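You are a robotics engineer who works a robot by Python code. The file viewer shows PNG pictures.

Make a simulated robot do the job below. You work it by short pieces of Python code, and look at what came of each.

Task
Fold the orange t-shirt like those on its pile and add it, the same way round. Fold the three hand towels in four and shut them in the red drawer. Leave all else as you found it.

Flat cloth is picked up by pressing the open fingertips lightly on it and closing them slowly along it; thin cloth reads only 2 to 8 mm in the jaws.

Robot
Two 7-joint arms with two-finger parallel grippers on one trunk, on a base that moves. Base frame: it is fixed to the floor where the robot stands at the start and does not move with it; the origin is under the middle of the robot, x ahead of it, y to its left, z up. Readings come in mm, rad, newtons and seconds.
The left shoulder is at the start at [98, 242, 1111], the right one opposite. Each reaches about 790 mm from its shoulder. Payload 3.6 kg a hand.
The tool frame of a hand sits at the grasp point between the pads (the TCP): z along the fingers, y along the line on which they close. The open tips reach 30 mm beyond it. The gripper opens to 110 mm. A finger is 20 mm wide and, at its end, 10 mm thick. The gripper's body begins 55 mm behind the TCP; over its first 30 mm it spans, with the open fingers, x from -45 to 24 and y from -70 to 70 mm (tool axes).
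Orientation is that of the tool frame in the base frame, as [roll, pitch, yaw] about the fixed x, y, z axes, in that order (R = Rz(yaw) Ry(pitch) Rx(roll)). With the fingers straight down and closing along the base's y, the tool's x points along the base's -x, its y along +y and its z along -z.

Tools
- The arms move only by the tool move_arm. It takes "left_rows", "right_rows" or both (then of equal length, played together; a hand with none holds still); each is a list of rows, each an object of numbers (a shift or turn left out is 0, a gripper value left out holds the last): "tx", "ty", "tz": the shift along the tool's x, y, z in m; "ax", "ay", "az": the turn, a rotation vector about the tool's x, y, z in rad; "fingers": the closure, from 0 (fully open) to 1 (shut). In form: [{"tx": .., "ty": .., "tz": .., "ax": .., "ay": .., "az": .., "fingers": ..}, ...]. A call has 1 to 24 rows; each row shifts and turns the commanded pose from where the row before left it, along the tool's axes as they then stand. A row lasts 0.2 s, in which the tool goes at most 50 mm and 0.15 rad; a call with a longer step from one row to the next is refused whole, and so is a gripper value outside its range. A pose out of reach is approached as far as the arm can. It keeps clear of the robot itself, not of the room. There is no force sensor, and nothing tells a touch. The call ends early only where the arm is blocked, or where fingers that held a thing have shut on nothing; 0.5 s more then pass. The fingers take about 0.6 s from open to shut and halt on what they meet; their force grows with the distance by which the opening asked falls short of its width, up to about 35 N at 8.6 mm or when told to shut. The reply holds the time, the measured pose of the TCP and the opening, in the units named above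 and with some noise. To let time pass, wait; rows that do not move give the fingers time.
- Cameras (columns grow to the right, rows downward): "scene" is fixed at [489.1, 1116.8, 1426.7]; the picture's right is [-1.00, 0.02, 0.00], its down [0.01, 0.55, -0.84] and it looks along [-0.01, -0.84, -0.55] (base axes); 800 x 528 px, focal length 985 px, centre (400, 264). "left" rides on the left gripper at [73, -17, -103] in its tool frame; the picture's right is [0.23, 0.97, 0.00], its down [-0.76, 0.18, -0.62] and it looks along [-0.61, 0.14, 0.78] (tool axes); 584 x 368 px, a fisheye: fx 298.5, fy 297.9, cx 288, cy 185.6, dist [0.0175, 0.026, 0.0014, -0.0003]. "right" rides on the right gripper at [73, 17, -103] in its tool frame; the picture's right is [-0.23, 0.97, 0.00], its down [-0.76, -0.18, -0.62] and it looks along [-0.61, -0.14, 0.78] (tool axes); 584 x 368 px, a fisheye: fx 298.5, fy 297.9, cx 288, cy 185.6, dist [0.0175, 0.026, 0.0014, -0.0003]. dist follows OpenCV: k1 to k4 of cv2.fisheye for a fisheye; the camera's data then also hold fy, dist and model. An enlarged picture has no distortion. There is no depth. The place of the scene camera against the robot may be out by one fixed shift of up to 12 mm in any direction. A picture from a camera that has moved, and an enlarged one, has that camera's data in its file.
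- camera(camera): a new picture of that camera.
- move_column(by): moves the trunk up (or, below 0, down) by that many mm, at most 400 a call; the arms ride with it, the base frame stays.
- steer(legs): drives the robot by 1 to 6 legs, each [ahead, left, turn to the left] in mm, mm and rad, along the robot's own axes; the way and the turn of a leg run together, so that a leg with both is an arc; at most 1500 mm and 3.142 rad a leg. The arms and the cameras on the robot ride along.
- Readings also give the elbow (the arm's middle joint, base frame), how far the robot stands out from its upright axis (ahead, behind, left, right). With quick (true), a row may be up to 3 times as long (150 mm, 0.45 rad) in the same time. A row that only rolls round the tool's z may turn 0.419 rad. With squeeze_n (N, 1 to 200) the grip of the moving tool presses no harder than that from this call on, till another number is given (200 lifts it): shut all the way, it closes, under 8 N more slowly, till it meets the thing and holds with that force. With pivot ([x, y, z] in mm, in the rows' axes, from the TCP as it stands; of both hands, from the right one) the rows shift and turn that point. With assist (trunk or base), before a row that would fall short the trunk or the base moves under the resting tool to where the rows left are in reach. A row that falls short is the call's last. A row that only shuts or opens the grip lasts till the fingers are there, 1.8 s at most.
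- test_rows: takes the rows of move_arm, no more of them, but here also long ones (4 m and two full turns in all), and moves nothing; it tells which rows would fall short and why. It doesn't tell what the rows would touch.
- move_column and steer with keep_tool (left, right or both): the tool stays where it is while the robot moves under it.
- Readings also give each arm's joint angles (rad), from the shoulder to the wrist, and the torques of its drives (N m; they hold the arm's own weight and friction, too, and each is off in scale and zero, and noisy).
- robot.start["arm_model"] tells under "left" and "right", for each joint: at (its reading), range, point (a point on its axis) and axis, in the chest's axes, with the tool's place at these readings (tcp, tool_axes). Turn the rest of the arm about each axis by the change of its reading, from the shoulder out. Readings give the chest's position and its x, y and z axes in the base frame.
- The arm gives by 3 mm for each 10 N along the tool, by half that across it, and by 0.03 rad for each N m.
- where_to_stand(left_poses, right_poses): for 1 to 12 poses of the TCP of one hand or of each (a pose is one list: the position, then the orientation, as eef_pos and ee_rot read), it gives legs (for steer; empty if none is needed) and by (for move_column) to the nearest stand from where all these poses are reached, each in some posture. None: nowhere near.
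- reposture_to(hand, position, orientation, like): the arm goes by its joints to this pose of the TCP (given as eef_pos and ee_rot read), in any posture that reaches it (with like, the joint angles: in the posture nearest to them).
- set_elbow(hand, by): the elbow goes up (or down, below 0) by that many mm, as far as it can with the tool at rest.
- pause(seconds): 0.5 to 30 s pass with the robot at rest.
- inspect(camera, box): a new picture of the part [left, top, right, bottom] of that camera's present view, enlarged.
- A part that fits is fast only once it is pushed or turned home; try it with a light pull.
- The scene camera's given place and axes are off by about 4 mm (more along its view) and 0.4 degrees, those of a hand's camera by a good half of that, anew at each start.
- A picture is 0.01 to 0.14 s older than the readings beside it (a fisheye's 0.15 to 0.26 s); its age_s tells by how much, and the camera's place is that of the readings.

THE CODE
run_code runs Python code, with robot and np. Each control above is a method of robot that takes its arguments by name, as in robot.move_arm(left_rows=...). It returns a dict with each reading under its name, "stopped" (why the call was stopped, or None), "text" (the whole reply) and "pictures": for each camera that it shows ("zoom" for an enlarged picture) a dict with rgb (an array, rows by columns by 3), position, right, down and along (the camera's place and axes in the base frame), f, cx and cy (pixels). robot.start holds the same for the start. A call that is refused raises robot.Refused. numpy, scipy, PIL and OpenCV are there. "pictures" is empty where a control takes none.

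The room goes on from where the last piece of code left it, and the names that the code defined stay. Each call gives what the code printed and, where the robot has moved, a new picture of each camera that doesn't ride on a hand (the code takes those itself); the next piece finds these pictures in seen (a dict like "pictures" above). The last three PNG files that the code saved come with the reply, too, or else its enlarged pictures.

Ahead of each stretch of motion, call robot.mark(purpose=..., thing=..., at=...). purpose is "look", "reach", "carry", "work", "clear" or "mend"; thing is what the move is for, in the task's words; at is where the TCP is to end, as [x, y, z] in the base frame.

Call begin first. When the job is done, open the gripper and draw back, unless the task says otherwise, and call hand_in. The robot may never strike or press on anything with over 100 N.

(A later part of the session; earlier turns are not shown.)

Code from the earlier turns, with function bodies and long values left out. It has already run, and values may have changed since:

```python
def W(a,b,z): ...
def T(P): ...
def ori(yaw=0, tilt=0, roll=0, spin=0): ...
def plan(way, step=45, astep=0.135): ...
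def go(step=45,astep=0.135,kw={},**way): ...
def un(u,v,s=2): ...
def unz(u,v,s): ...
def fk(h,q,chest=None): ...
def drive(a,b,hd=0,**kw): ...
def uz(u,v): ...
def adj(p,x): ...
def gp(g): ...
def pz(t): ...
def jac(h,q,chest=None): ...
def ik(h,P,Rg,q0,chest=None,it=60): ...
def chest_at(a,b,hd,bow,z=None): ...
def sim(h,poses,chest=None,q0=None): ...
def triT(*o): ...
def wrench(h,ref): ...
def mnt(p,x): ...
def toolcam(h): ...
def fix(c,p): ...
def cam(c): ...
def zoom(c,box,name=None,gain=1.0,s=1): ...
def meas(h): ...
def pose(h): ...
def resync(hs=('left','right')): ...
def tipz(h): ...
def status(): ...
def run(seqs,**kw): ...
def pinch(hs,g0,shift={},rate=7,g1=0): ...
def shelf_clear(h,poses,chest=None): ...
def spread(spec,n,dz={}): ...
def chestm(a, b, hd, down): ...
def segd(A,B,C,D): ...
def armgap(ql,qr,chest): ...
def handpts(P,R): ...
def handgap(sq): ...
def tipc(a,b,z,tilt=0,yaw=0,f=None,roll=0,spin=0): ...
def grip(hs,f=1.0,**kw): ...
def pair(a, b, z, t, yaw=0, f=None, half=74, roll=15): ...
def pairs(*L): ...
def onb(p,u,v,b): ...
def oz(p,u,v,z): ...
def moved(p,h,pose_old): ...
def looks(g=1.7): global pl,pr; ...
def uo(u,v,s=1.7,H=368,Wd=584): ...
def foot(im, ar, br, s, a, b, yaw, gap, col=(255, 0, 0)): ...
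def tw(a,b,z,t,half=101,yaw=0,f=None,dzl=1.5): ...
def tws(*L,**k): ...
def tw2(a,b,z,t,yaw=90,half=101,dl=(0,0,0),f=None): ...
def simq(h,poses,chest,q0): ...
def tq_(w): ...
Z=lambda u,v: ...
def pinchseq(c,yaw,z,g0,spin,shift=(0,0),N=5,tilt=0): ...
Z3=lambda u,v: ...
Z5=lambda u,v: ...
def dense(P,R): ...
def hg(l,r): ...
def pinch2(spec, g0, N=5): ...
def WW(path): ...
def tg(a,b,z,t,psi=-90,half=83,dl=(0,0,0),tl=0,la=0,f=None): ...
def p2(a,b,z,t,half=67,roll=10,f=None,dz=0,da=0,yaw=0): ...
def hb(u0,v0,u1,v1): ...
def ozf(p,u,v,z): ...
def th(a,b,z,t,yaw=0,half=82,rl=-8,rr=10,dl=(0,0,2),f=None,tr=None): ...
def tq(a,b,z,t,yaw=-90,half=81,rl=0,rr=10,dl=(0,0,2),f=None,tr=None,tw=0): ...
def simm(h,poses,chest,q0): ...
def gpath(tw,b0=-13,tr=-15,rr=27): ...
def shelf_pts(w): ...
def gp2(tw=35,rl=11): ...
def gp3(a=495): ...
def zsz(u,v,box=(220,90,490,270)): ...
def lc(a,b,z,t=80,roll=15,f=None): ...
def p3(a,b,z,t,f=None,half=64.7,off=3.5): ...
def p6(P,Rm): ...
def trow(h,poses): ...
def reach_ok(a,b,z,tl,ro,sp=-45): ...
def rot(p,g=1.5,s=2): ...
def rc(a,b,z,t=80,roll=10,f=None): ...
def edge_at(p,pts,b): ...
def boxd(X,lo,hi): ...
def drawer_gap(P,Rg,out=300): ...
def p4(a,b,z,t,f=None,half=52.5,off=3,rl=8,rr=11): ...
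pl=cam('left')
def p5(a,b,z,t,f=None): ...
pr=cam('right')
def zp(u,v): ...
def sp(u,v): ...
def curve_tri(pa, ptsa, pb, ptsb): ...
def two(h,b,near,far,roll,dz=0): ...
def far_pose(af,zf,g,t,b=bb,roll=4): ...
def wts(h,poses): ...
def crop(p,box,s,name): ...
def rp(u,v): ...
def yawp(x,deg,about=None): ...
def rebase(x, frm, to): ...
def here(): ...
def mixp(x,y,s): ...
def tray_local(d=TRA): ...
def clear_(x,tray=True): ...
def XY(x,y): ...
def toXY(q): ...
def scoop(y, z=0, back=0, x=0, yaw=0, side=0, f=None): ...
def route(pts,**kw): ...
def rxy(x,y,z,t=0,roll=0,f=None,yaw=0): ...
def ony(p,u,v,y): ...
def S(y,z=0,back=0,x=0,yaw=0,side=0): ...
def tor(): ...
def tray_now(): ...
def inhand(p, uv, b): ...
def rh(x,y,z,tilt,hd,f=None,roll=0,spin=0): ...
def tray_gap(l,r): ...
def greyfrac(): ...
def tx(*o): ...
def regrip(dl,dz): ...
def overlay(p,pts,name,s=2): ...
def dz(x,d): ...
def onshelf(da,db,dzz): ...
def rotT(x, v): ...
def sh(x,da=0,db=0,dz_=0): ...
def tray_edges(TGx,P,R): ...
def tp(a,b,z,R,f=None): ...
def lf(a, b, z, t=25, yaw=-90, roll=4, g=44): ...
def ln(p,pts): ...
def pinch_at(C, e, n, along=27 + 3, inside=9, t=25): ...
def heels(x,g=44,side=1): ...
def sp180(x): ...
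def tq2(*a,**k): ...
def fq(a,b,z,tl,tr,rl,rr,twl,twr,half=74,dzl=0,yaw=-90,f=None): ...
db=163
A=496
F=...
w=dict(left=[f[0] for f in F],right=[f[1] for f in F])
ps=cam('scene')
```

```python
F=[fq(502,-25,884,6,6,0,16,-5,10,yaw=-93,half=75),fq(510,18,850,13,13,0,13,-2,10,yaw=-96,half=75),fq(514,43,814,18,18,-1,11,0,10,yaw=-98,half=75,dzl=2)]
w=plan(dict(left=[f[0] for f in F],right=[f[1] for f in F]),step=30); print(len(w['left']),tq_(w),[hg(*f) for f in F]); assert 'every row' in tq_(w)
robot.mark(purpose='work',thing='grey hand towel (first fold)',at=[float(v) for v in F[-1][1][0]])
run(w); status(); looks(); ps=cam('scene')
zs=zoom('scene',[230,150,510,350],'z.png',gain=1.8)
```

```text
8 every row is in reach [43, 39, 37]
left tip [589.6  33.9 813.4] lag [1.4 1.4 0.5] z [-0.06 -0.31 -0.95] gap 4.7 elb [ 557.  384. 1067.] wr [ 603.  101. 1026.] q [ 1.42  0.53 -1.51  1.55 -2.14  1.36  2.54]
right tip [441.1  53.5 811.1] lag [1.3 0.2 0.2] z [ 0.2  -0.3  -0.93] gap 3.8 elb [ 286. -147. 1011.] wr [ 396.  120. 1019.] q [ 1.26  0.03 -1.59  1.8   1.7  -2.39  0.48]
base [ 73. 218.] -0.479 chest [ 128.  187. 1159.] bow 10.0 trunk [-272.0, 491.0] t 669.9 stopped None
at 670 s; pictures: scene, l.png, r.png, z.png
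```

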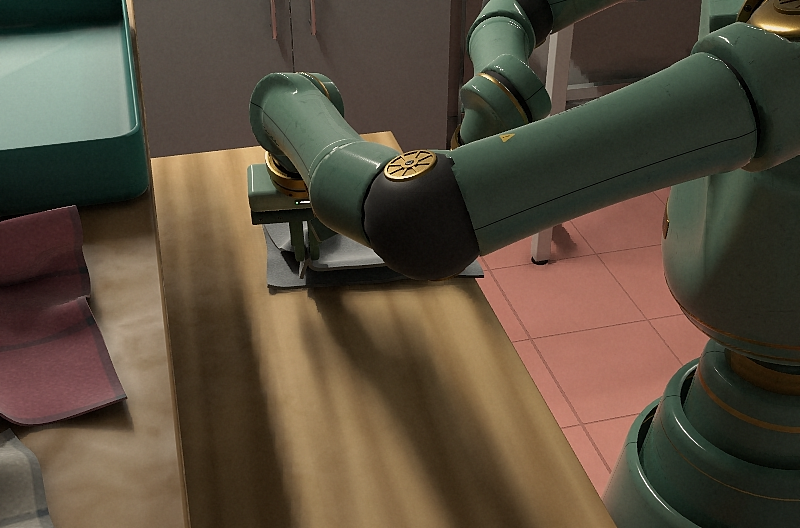

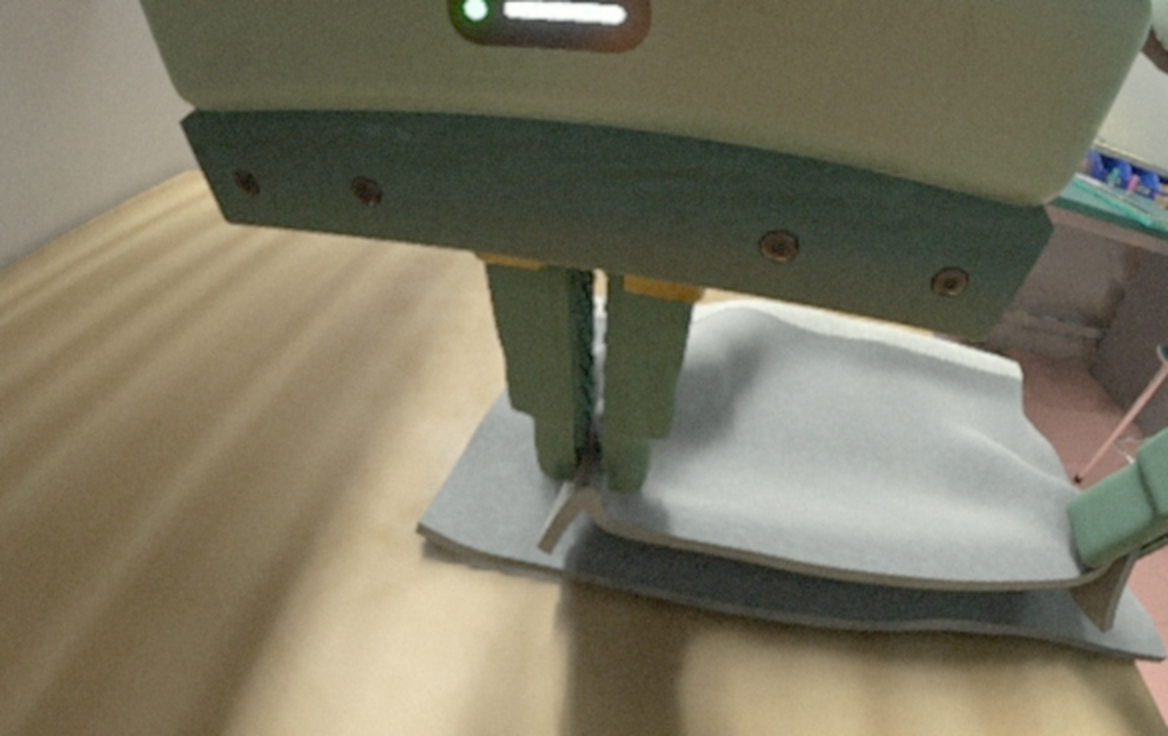

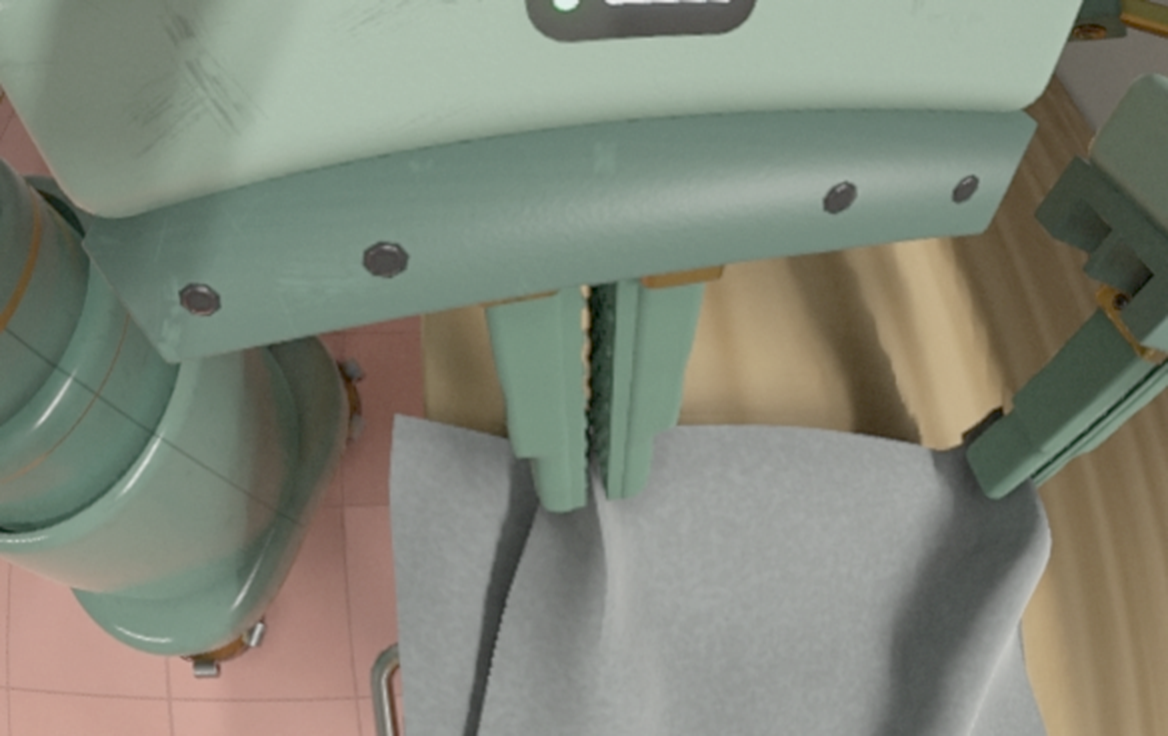

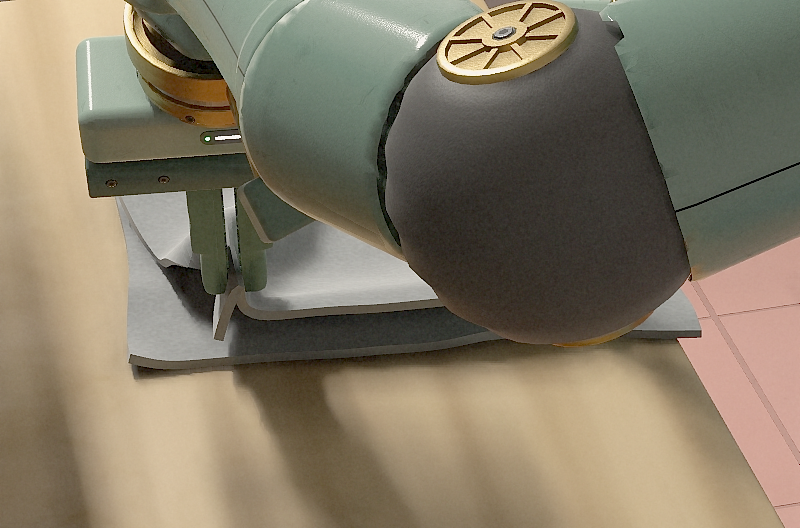

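```python
print('lower',[oz(pl,*un(*uv),782) for uv in [(418,524),(560,572),(720,606),(900,622),(1165,654)]], oz(pr,*un(396,414),781))
curve_tri(pr,[un(*q) for q in [(700,425),(780,426),(860,434),(925,448)]],pl,[un(*q) for q in [(615,530),(700,546),(800,566),(900,578),(1000,583),(1075,578)]])
print('flap',triT((pl,*un(545,550)),(pr,*un(1000,410))))
```

```text
lower [array([642.,  38., 782.]), array([598.,  48., 782.]), array([552.,  55., 782.]), array([497.,  59., 782.]), array([390.,  79., 782.])] [393.  81. 781.]
   (array([477. ,  64.6, 808.5]), [0.1, 0.1]) 162
   (array([504. ,  62.6, 807.9]), [0.0, 0.0]) 128
   (array([536.4,  57.8, 805.9]), [0.0, 0.0]) 81
   (array([568.5,  50.2, 803.2]), [0.1, 0.1]) 29
flap (array([602.8,  60.5, 812.4]), [3.6, 3.6])
at 670 s; pictures: none, as the robot has not moved
```

```python
robot.mark(purpose='clear',thing='grey hand towel',at=[float(v) for v in pose('right')[0]+[0,0,25]])
grip(['left','right'],gp(60)); status(); looks(); ps=cam('scene')
```

```text
left tip [588.9  32.6 812.8] lag [ 0.6  0.1 -0.1] z [-0.06 -0.31 -0.95] gap 59.6 elb [ 557.  383. 1067.] wr [ 602.  100. 1026.] q [ 1.42  0.53 -1.52  1.55 -2.15  1.36  2.54]
right tip [440.5  53.4 810.6] lag [ 0.8  0.1 -0.3] z [ 0.2  -0.3  -0.93] gap 59.6 elb [ 285. -148. 1010.] wr [ 396.  119. 1019.] q [ 1.26  0.03 -1.59  1.8   1.7  -2.39  0.48]
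base [ 73. 218.] -0.479 chest [ 128.  187. 1159.] bow 10.0 trunk [-272.0, 491.0] t 671.6 stopped None
at 672 s; pictures: scene, l.png, r.png
```

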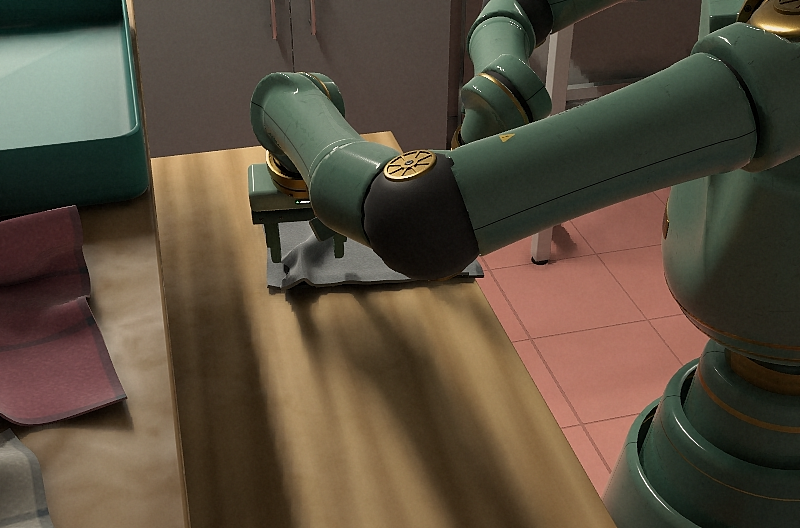

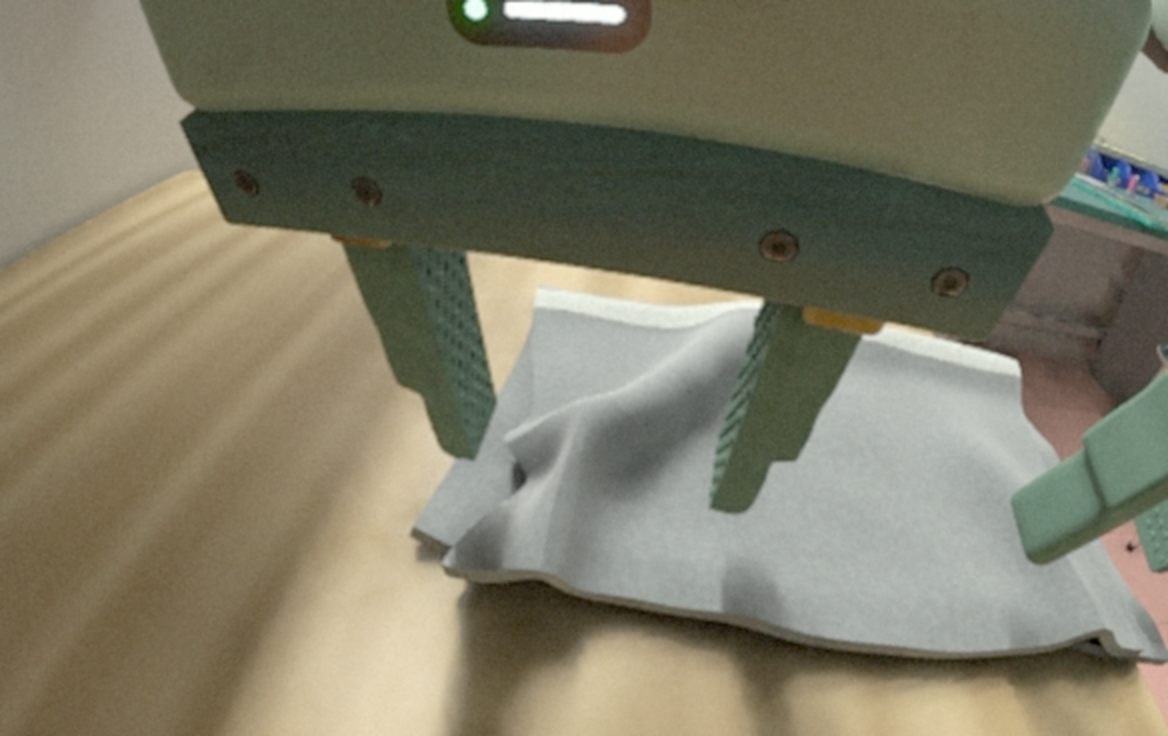

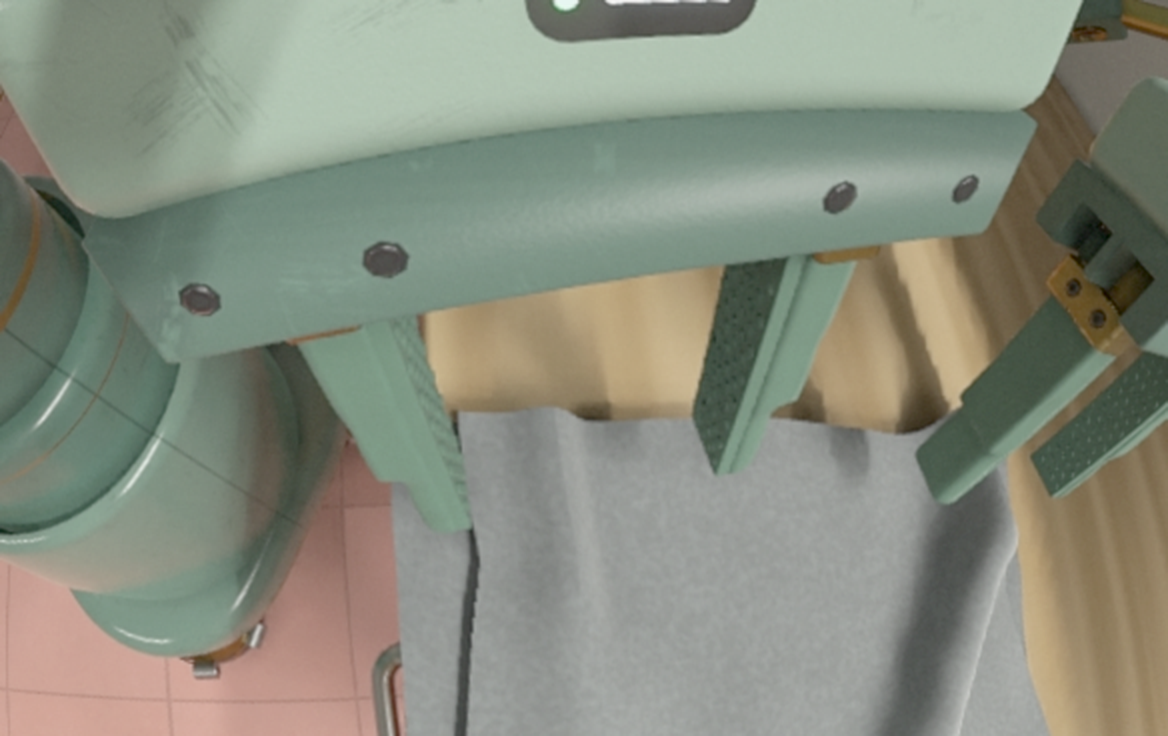

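```python
zl=zoom('left',hb(390,270,730,610),'zl.png',gain=1.2)
print('top near',[oz(pr,*un(*uv),785) for uv in [(459,412),(478,560),(466,730),(555,410),(590,420),(800,420)]],'lower near',[oz(pr,*un(*uv),781) for uv in [(392,490),(405,730)]])
print('top near corner',triT((pr,*un(459,412)),(pl,*un(1140,652))))
print('lower far',[oz(pl,*un(*uv),781) for uv in [(413,530),(455,463),(497,400),(525,345)]],'top far',[oz(pl,*un(*uv),z) for uv,z in [((443,562),790),((475,522),785),((518,478),785),((507,437),803)]])
print('top edge',[oz(pl,*un(*uv),786) for uv in [(580,592),(740,620),(900,652),(1030,650)]])
```

```text
top near [array([411.,  79., 785.]), array([413.,  35., 785.]), array([404., -12., 785.]), array([440.,  79., 785.]), array([451.,  75., 785.]), array([528.,  70., 785.])] lower near [array([390.,  58., 781.]), array([388., -11., 781.])]
top near corner (array([410.5,  78.8, 787.6]), [0.3, 0.3])
lower far [array([643.,  39., 781.]), array([637.,   8., 781.]), array([630., -28., 781.]), array([626., -69., 781.])] top far [array([628.,  55., 790.]), array([624.,  36., 785.]), array([615.,  15., 785.]), array([618.,  16., 803.])]
top edge [array([591.,  56., 786.]), array([548.,  61., 786.]), array([502.,  71., 786.]), array([456.,  73., 786.])]
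at 672 s; pictures: zl.png
```

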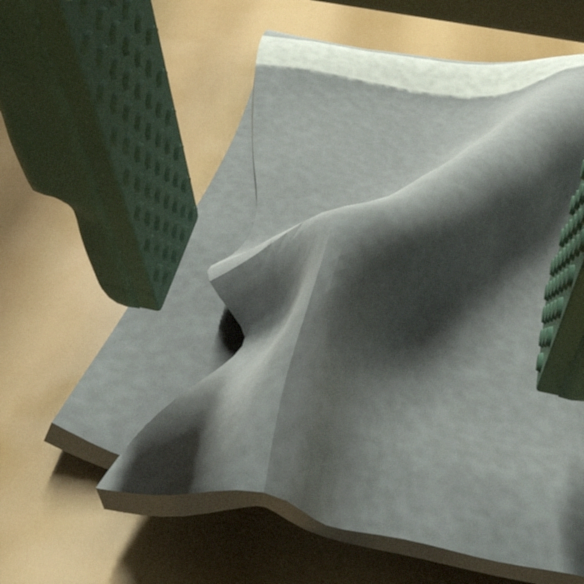

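```python
def fing(a,b,z,near,t=18,yaw=-95,roll=8,g=60,spin=0,k=7):
    R=ori(yaw,t,roll,spin); y=R[:,1]*(1 if (T(R[:,1])[0]<0)==near else -1)
    x=R[:,0]*(1 if R[2,0]<0 else -1)
    return (W(a,b,z)-(30*R[:,2]+10*x+(g/2+k)*y),R,gp(g))
Lw=[fing(634,17,800,False,roll=-9,g=60),fing(631,14,780.5,False,roll=-9,g=60)]
Rw=[fing(444,57,802,True,roll=10,g=60,spin=180),fing(448,56,781.5,True,roll=10,g=60,spin=180)]
print([hg(l,r) for l,r in zip(Lw,Rw)]); sim('left',Lw); sim('right',Rw)
for x in (Lw[1],Rw[1]): print([T(q).round() for q in heels(x,60,1 if x is Lw[1] else -1)])
```

```text
[19, 16]
left [602.  21. 837.] err 0 worst 0 q [ 1.42  0.42 -1.49  1.3  -1.99  1.4   2.36] elb [ 553.  349. 1062.] wr [ 637.   76. 1015.] d 513.0
left [599.  18. 817.] err 0 worst 0 q [ 1.38  0.4  -1.5   1.26 -2.    1.37  2.36] elb [ 549.  344. 1052.] wr [634.  73. 996.] d 519.0
right [475.  56. 839.] err 0 worst 0 q [ 1.26 -0.03 -1.52  1.58  1.67 -2.35  0.42] elb [ 294. -129. 1012.] wr [ 447.  116. 1017.] d 464.0
right [479.  55. 819.] err 0 worst 0 q [ 1.21 -0.04 -1.52  1.53  1.57 -2.3   0.34] elb [ 288. -124.  998.] wr [451. 115. 997.] d 474.0
[array([565.,  23., 790.]), array([556.,  24., 792.]), array([624.,  15., 782.]), array([634.,  14., 780.])]
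[array([514.,  54., 793.]), array([524.,  54., 794.]), array([455.,  56., 783.]), array([445.,  56., 781.])]
at 672 s; pictures: none, as the robot has not moved
```

```python
Rw=[fing(440,57,806,True,roll=12,g=16,spin=180),fing(446,56,782,True,roll=12,g=16,spin=180)]
w=plan(dict(left=Lw,right=Rw),step=12); print([hg(l,r) for l,r in zip(w['left'],w['right'])]); assert 'every row' in tq_(w)
robot.mark(purpose='work',thing='grey hand towel (smooth the first fold)',at=[float(v) for v in Rw[-1][0]])
run(w); status(); looks()
```

```text
[39, 42, 45, 42, 39, 37]
left tip [594.4   9.5 787.9] lag [0.5 0.1 1.9] z [-0.18 -0.29 -0.94] gap 59.6 elb [ 549.  345. 1052.] wr [634.  74. 998.] q [ 1.38  0.4  -1.49  1.27 -2.    1.38  2.35]
right tip [459.7  45.9 786.5] lag [-0.1 -0.3  1.5] z [ 0.18 -0.32 -0.93] gap 16.2 elb [ 283. -138.  998.] wr [420. 116. 995.] q [ 1.22  0.01 -1.58  1.66  1.58 -2.31  0.44]
base [ 73. 218.] -0.479 chest [ 127.  187. 1160.] bow 9.9 trunk [-272.0, 491.0] t 673.2 stopped None
at 673 s; pictures: scene, l.png, r.png
```

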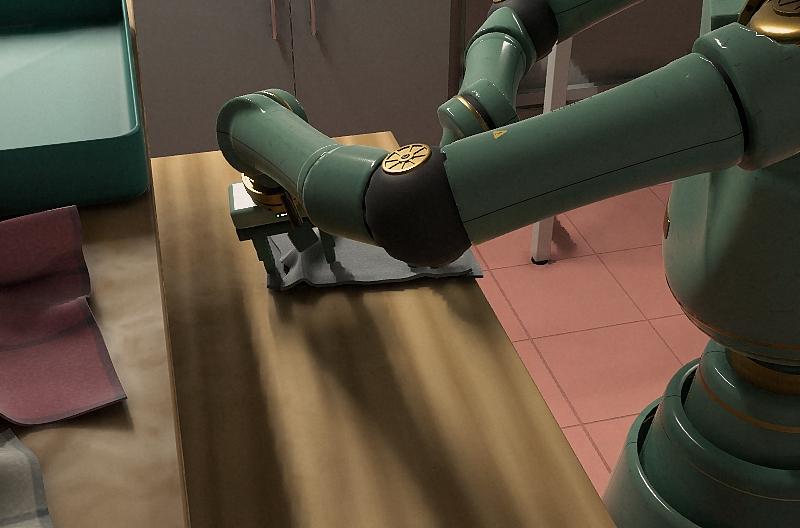

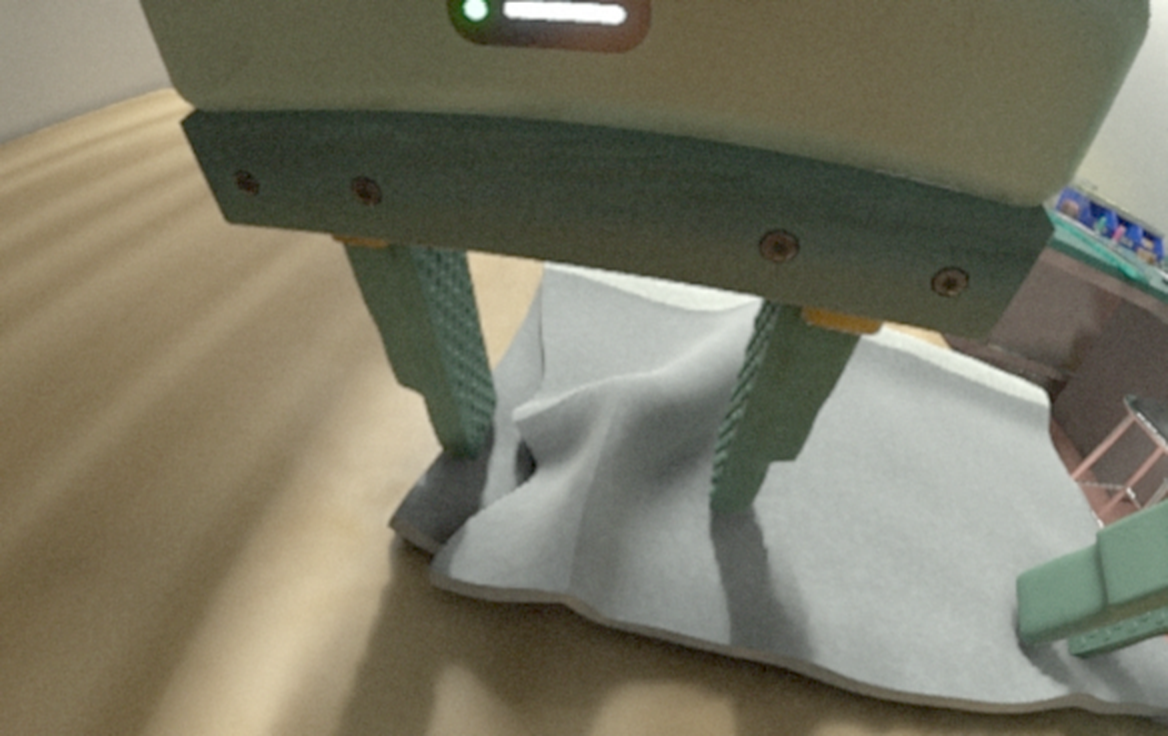

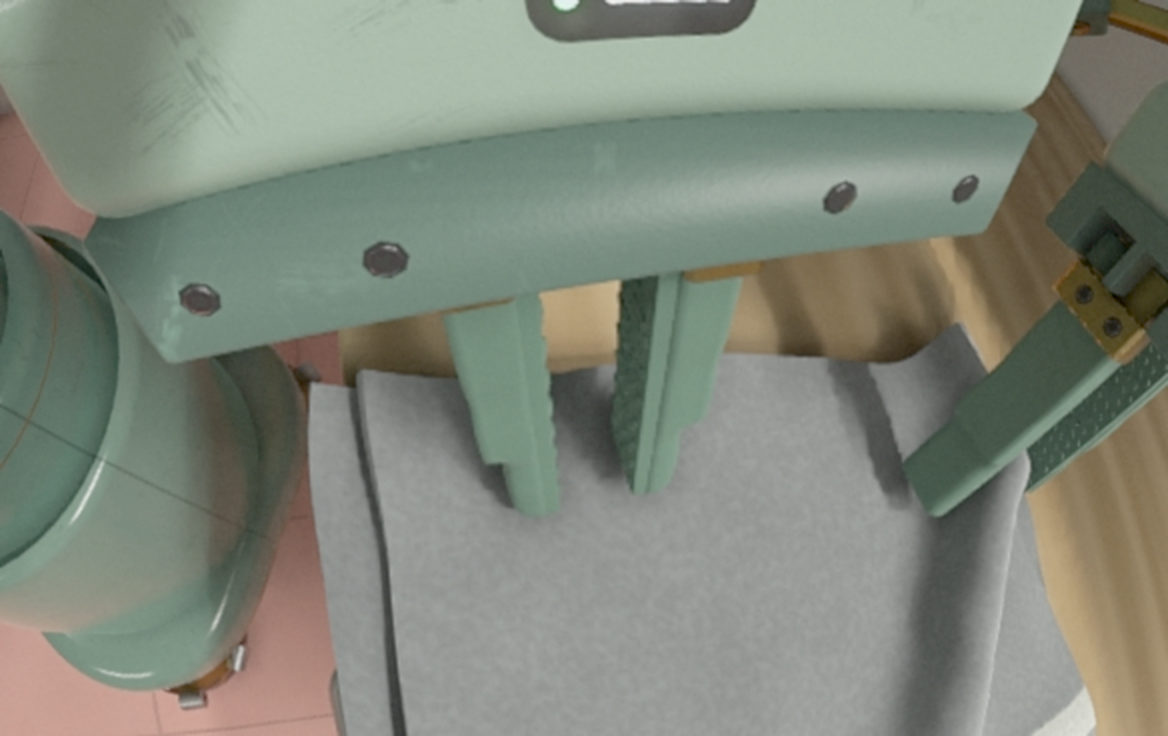

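```python
Lw=[fing(631,14,778.8,False,roll=-10,g=60),fing(631,14,778.8,False,roll=-10,g=60)]
Rw=[fing(446,56,782,True,roll=12,g=16,spin=180),fing(428,55,782,True,roll=12,g=16,spin=180)]
go(step=7,left=Lw,right=Rw); status(); looks()
```

```text
left tip [594.7   9.4 788.1] lag [ 0.3 -0.3  3.2] z [-0.19 -0.29 -0.94] gap 59.0 elb [ 548.  343. 1052.] wr [635.  73. 998.] q [ 1.38  0.39 -1.49  1.25 -2.    1.38  2.35]
right tip [443.1  45.3 786.4] lag [1.2 0.1 1.4] z [ 0.18 -0.32 -0.93] gap 15.7 elb [ 280. -147.  999.] wr [402. 116. 995.] q [ 1.22  0.04 -1.61  1.74  1.61 -2.34  0.52]
base [ 73. 218.] -0.479 chest [ 127.  188. 1159.] bow 9.9 trunk [-272.0, 491.0] t 674.4 stopped None
at 674 s; pictures: scene, l.png, r.png
```

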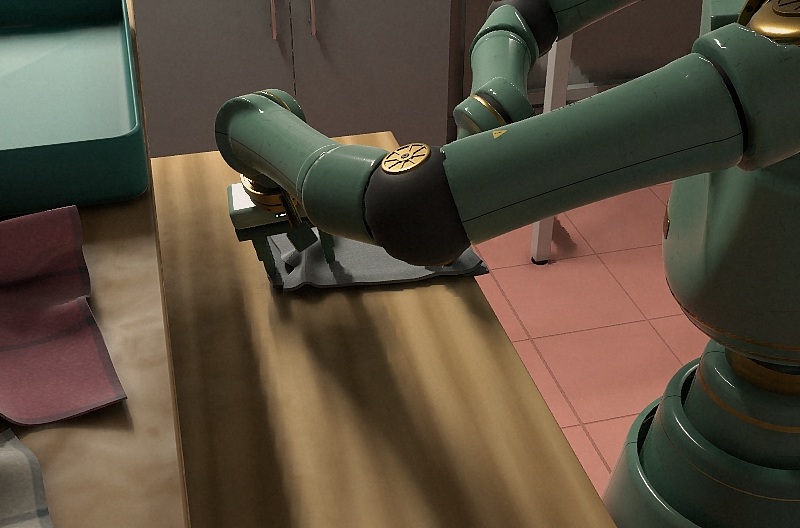

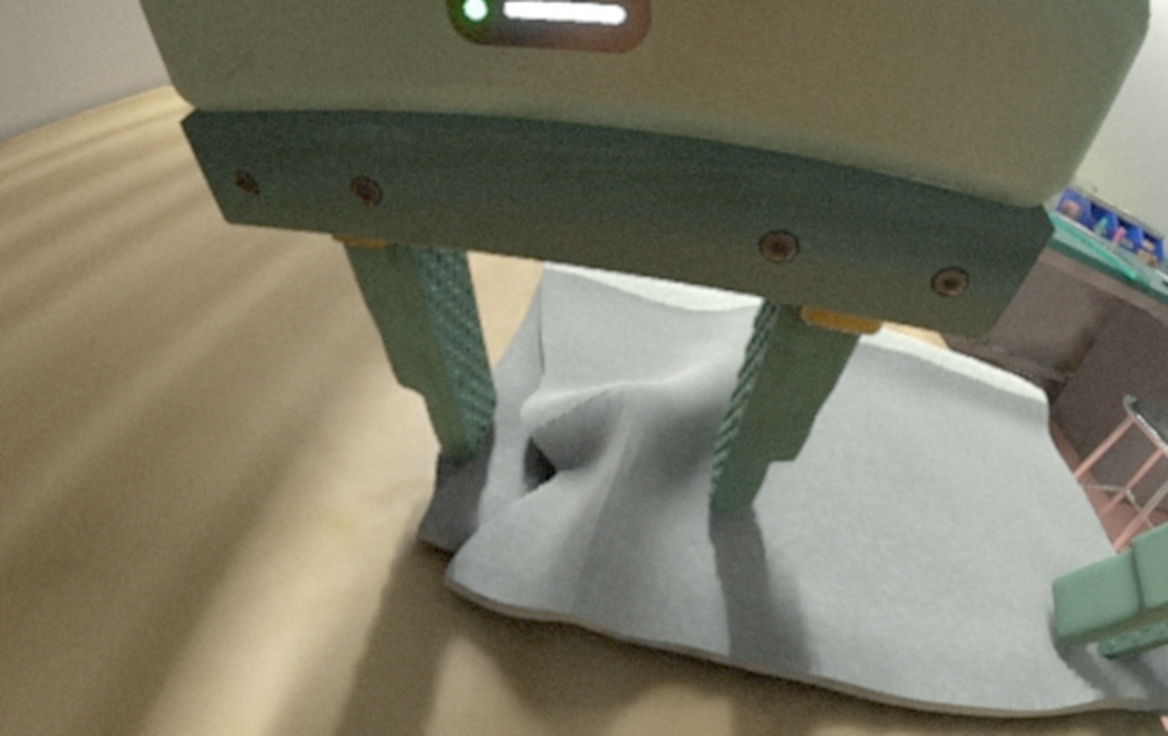

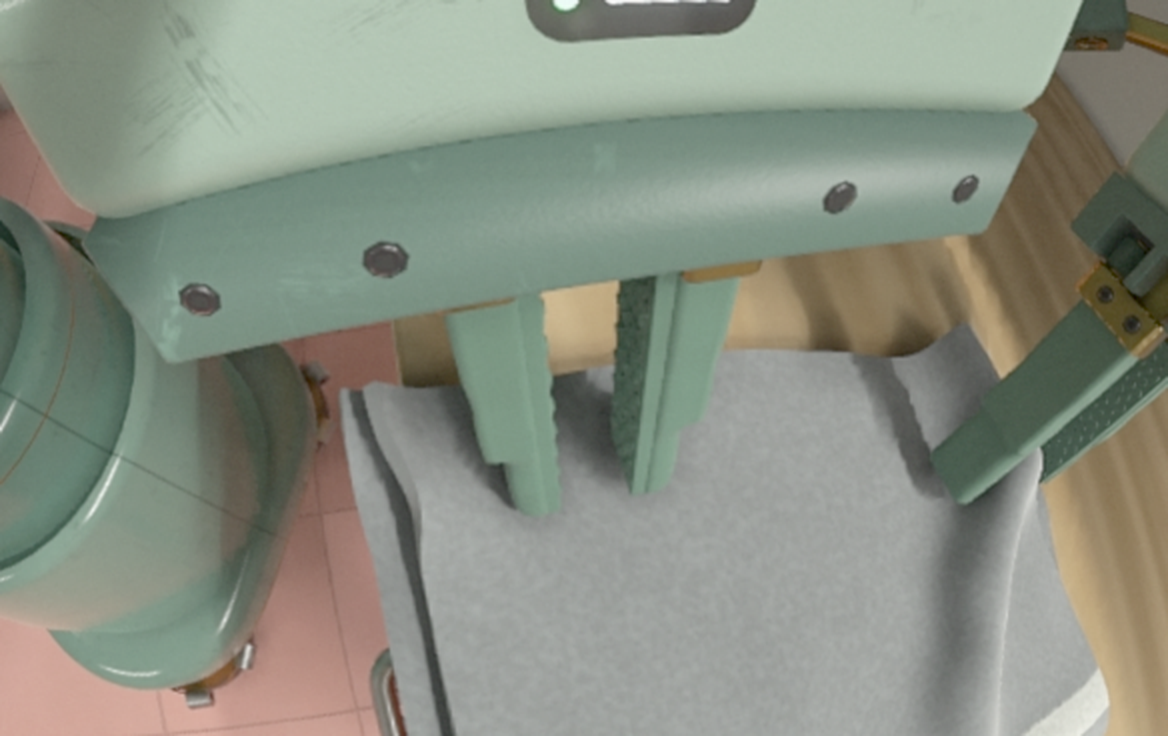

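```python
go(step=6,right=[fing(416,55,782.3,True,roll=12,g=16,spin=180)]); status(); looks()
```

```text
left tip [594.7   9.4 788.1] lag [ 0.3 -0.3  3.2] z [-0.19 -0.29 -0.94] gap 59.0 elb [ 549.  344. 1052.] wr [636.  73. 997.] q [ 1.38  0.4  -1.49  1.26 -2.    1.39  2.35]
right tip [432.   45.1 786.7] lag [ 1.9 -0.1  1.4] z [ 0.19 -0.32 -0.93] gap 15.7 elb [ 277. -150.  996.] wr [391. 116. 995.] q [ 1.22  0.05 -1.61  1.79  1.63 -2.37  0.57]
base [ 73. 218.] -0.479 chest [ 127.  187. 1158.] bow 10.0 trunk [-272.0, 491.0] t 675.5 stopped None
at 675 s; pictures: scene, l.png, r.png
```

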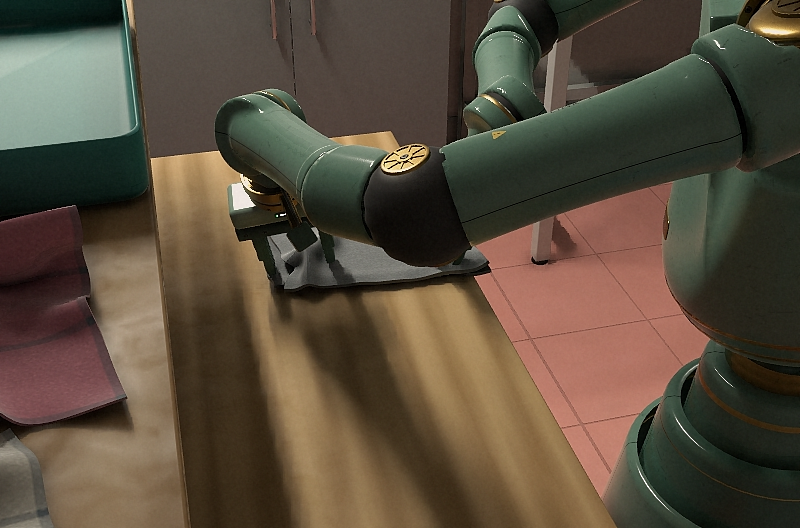

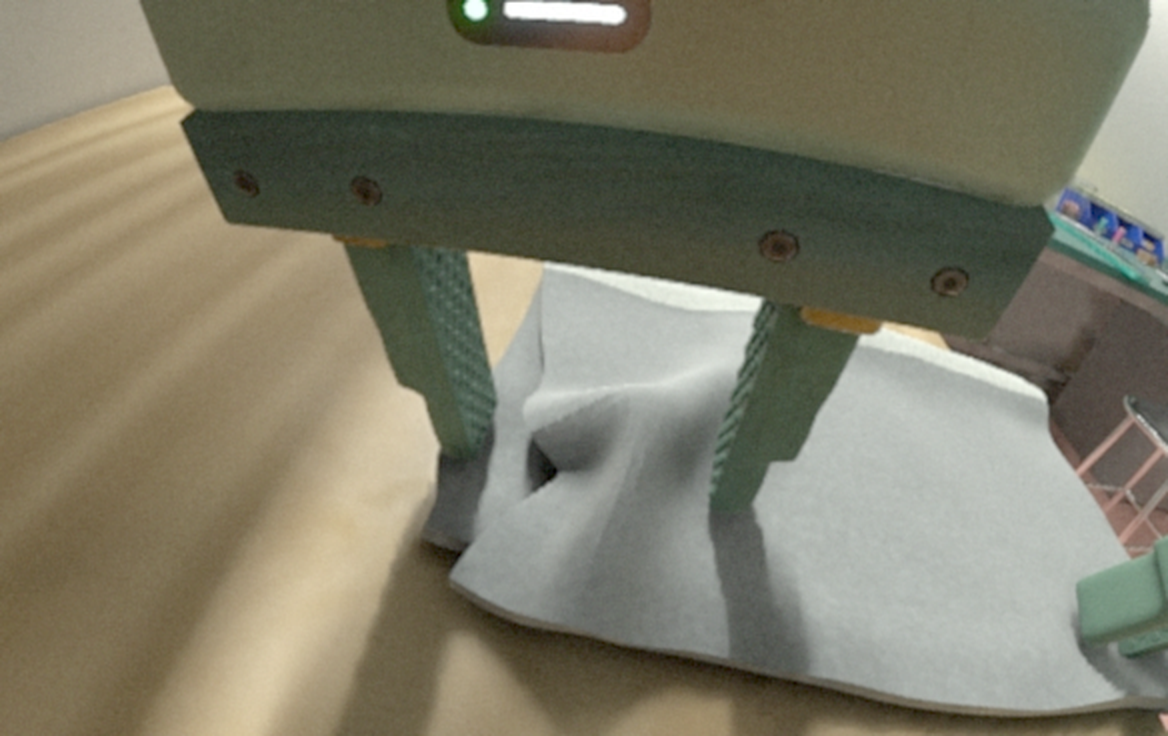

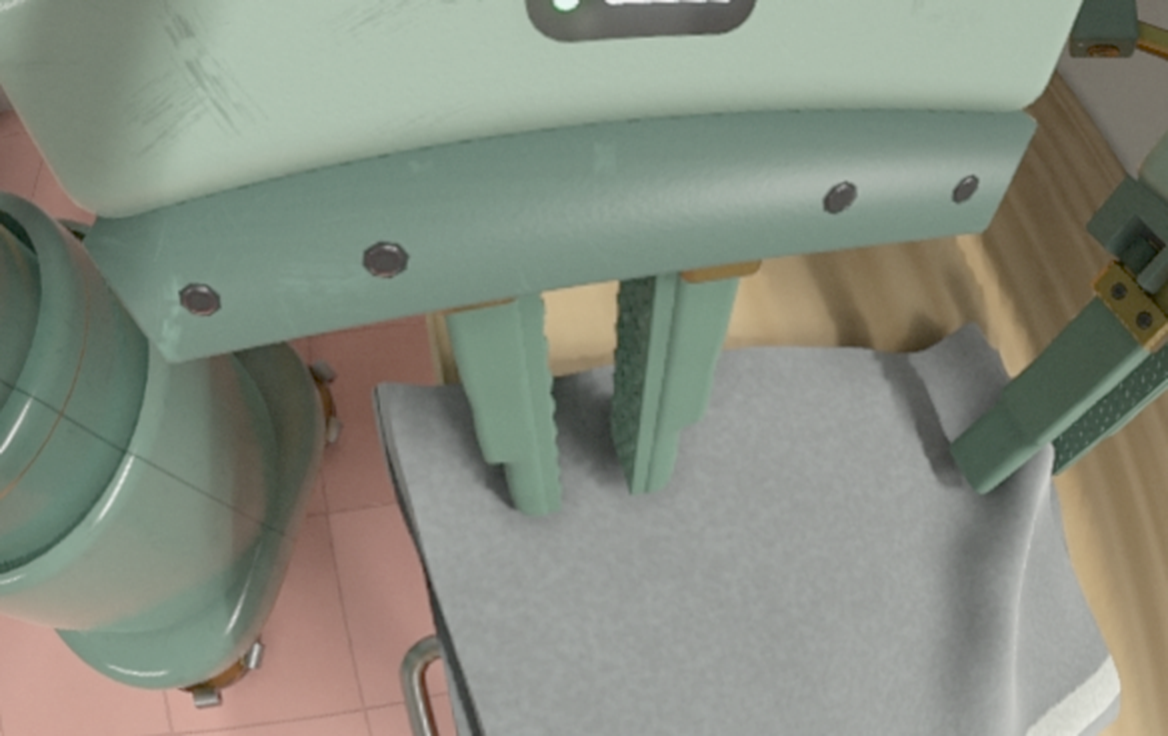

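```python
print([oz(pr,*un(*uv),785) for uv in [(378,384),(410,520),(475,733)]])
BD=(-200,85,0); ch=chestm(*BD,272); Bn=(73,218,np.degrees(-0.479))
Ld=lc(230,215,900,40,15,gp(34)); Rd=rc(255,-105,880,45,10,gp(44))
Lw=[dz(pose('left')+(gp(60),),22),dz(pose('left')+(gp(50),),60),rebase(Ld,BD,Bn)]
Rw=[pose('right')+(gp(16),),dz(pose('right')+(gp(16),),45),rebase(Rd,BD,Bn)]
ql=sim('left',Lw); qr=sim('right',Rw)
print('--')
qr=sim('right',[rc(330,-105,705,72,10),rc(390,-105,693,75,10),rc(240,-105,693,75,10),rc(90,-105,693,75,10),rc(40,-105,720,60,10),rc(70,-90,820,30,10),tipc(250,-15,740,15,spin=180),tipc(400,-15,680,45,spin=180)],ch,qr)
print('--')
C=[(lc(398,55,784,78),rc(398,-78,784,78)),(lc(390,30,1010,5),rc(390,-103,1010,5)),(lc(200,0,880,0),rc(200,-133,880,0)),(lc(335,0,790,5),rc(335,-133,790,5)),(lc(220,0,705,25),rc(220,-133,705,25))]
sim('left',[c[0] for c in C],ch,ql); sim('right',[c[1] for c in C],ch,qr); print([hg(*c) for c in C])
w=plan(dict(left=Lw,right=Rw)); print(len(w['left']),tq_(w),min(hg(l,r) for l,r in zip(w['left'],w['right'])))
```

```text
[array([384.,  77., 785.]), array([386.,  41., 785.]), array([391., -12., 785.])]
left [600.  18. 838.] err 0 worst 0 q [ 1.41  0.41 -1.48  1.28 -1.98  1.42  2.34] elb [ 552.  346. 1061.] wr [ 638.   73. 1016.] d 516.0
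left [600.  18. 876.] err 0 worst 0 q [ 1.48  0.43 -1.47  1.34 -1.97  1.49  2.36] elb [ 558.  350. 1081.] wr [ 638.   73. 1054.] d 507.0
left [502. 151. 922.] err 29 worst 29 q [ 1.91  0.9  -2.07  2.49 -2.86  1.27  3.  ] elb [ 552.  494. 1177.] wr [ 441.  243. 1085.] d 248.0
right [424.  55. 816.] err 0 worst 0 q [ 1.21  0.05 -1.62  1.79  1.64 -2.37  0.57] elb [ 275. -150.  995.] wr [390. 115. 993.] d 422.0
right [424.  55. 861.] err 0 worst 0 q [ 1.34  0.05 -1.6   1.86  1.83 -2.44  0.69] elb [ 292. -157. 1031.] wr [ 390.  115. 1038.] d 407.0
right [ 368. -155.  901.] err 0 worst 0 q [ 0.99  1.06 -1.29  2.47  0.74 -1.5   0.25] elb [  29. -327. 1039.] wr [ 236. -124. 1033.] d 254.0
--
right [ 302. -110.  714.] err 0 worst 0 q [ 0.6   0.74 -1.38  1.63 -0.71 -0.96  0.71] elb [ -10. -345.  930.] wr [ 124. -143.  772.] d 454.0
right [ 361. -110.  701.] err 0 worst 0 q [ 0.69  0.61 -1.38  1.35 -0.86 -0.84  0.84] elb [  21. -312.  922.] wr [ 181. -143.  749.] d 505.0
right [ 211. -110.  701.] err 0 worst 0 q [ 0.39  0.78 -1.39  1.73 -0.9  -1.15  0.85] elb [ -62. -357.  921.] wr [  31. -143.  749.] d 434.0
right [  61. -110.  701.] err 0 worst 0 q [ 0.08  0.84 -1.46  1.86 -1.07 -1.45  0.98] elb [-136. -371.  927.] wr [-119. -143.  749.] d 407.0
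right [  14. -110.  735.] err 0 worst 0 q [ 0.    0.98 -1.47  2.18 -0.83 -1.43  0.75] elb [-149. -401.  961.] wr [-148. -143.  828.] d 329.0
right [ 55. -95. 846.] err 72 worst 72 q [ 1.14  0.92 -2.09  2.51  0.44 -1.61  0.79] elb [  46. -390. 1026.] wr [  -6. -116.  944.] d 243.0
right [242. -15. 769.] err 0 worst 56 q [ 1.94  0.11 -2.56  1.89  1.24 -0.8  -0.86] elb [ 192. -176. 1193.] wr [193. -15. 953.] d 399.0
right [379. -15. 701.] err 0 worst 0 q [ 1.56  0.07 -2.54  1.35  0.64 -0.98 -0.54] elb [ 184. -163. 1077.] wr [244. -15. 836.] d 505.0
--
left [370.  63. 790.] err 170 worst 170 q [ 1.58 -0.1  -2.14  1.1  -2.86  0.96  3.  ] elb [ 182.  272. 1089.] wr [294.  53. 936.] d 542.0
left [ 387.   38. 1039.] err 0 worst 130 q [ 1.94  0.04 -1.69  1.04 -1.73  1.56  2.07] elb [ 189.  311. 1214.] wr [ 371.   87. 1222.] d 550.0
left [200.   8. 909.] err 0 worst 0 q [ 1.74  0.14 -1.77  1.78 -2.01  1.31  2.86] elb [ 194.  341. 1150.] wr [ 200.   57. 1092.] d 422.0
left [332.   8. 819.] err 0 worst 0 q [ 1.56  0.   -1.83  1.15 -1.93  1.16  2.42] elb [ 186.  300. 1091.] wr [ 316.   57. 1002.] d 535.0
left [208.   8. 731.] err 24 worst 24 q [ 1.28  0.08 -1.9   1.6  -2.86  1.26  3.  ] elb [ 157.  323. 1008.] wr [152.  53. 906.] d 460.0
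right [369. -83. 790.] err 0 worst 0 q [ 1.14  0.67 -1.89  1.66 -0.38 -1.23  0.93] elb [  92. -329. 1001.] wr [ 186. -116.  829.] d 449.0
right [ 387. -108. 1039.] err 0 worst 0 q [ 2.13  0.6  -1.97  1.41  2.43 -1.52 -0.42] elb [ 138. -311. 1247.] wr [ 371. -141. 1226.] d 495.0
right [ 200. -138.  910.] err 0 worst 0 q [ 2.06  1.   -2.16  2.2   1.94 -1.24 -0.1 ] elb [  66. -406. 1200.] wr [ 200. -171. 1097.] d 325.0
right [ 332. -138.  819.] err 0 worst 0 q [ 1.75  0.73 -2.08  1.6   1.9  -1.03 -0.47] elb [ 131. -346. 1144.] wr [ 316. -171. 1006.] d 460.0
right [ 208. -138.  732.] err 0 worst 0 q [ 1.39  0.95 -2.12  2.08  0.59 -0.95  0.38] elb [  65. -396. 1072.] wr [ 128. -171.  901.] d 355.0
[82, 82, 82, 82, 82]
9 left hand would fall short: row 9 (row 9: joint 5, 7 at its end (1 is at the shoulder); short by 25.0 mm and 0.14 rad; the last pose is in reach with the trunk moved by 5 36
at 675 s; pictures: scene
```

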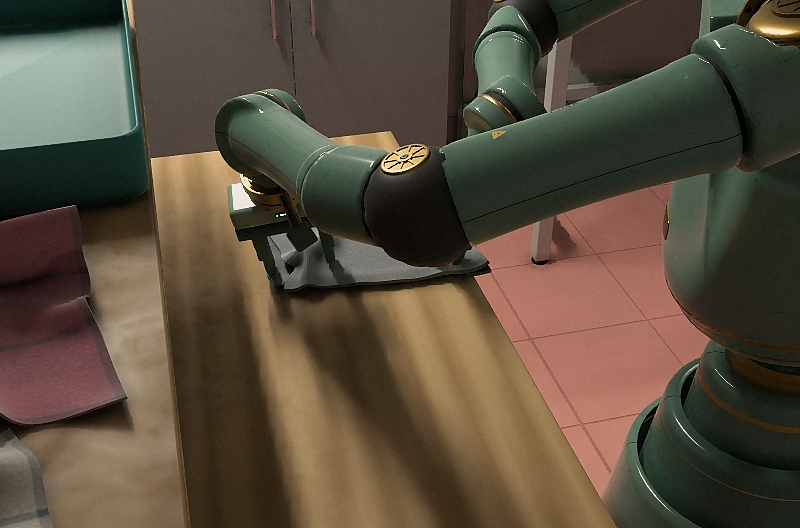

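```python
Rd=rc(290,-105,870,50,10,gp(44))
Lw=[dz(pose('left')+(gp(60),),22),dz(pose('left')+(gp(50),),60),sh(pose('left')+(gp(36),),-25,35,125)]
Rw=[pose('right')+(gp(16),),dz(pose('right')+(gp(16),),45),rebase(Rd,BD,Bn)]
w=plan(dict(left=Lw,right=Rw)); print(len(w['left']),tq_(w),min(hg(l,r) for l,r in zip(w['left'],w['right'])),[clear_(r,False)[1] for r in w['right']]); assert 'every row' in tq_(w)
robot.mark(purpose='clear',thing='grey hand towel',at=[float(v) for v in Rw[-1][0]])
run(w); status(); looks()
ps=cam('scene'); zs=zoom('scene',[230,150,510,350],'z.png',gain=1.5)
```

```text
8 every row is in reach 67 [788, 833, 838, 844, 850, 856, 863, 869]
left tip [570.   44.7 909.7] lag [ 1.  -0.1 -0.2] z [-0.2  -0.28 -0.94] gap 35.6 elb [ 568.  393. 1112.] wr [ 613.  107. 1120.] q [ 1.57  0.58 -1.44  1.62 -1.96  1.59  2.47]
right tip [ 420.6 -176.2  869.8] lag [0.4 0.3 0.9] z [ 0.75 -0.2  -0.63] gap 44.1 elb [  40. -326. 1037.] wr [ 255. -133. 1010.] q [ 1.02  1.03 -1.36  2.36  0.57 -1.38  0.23]
base [ 73. 218.] -0.479 chest [ 128.  187. 1159.] bow 10.0 trunk [-272.0, 491.0] t 677.7 stopped None
at 678 s; pictures: scene, l.png, r.png, z.png
```

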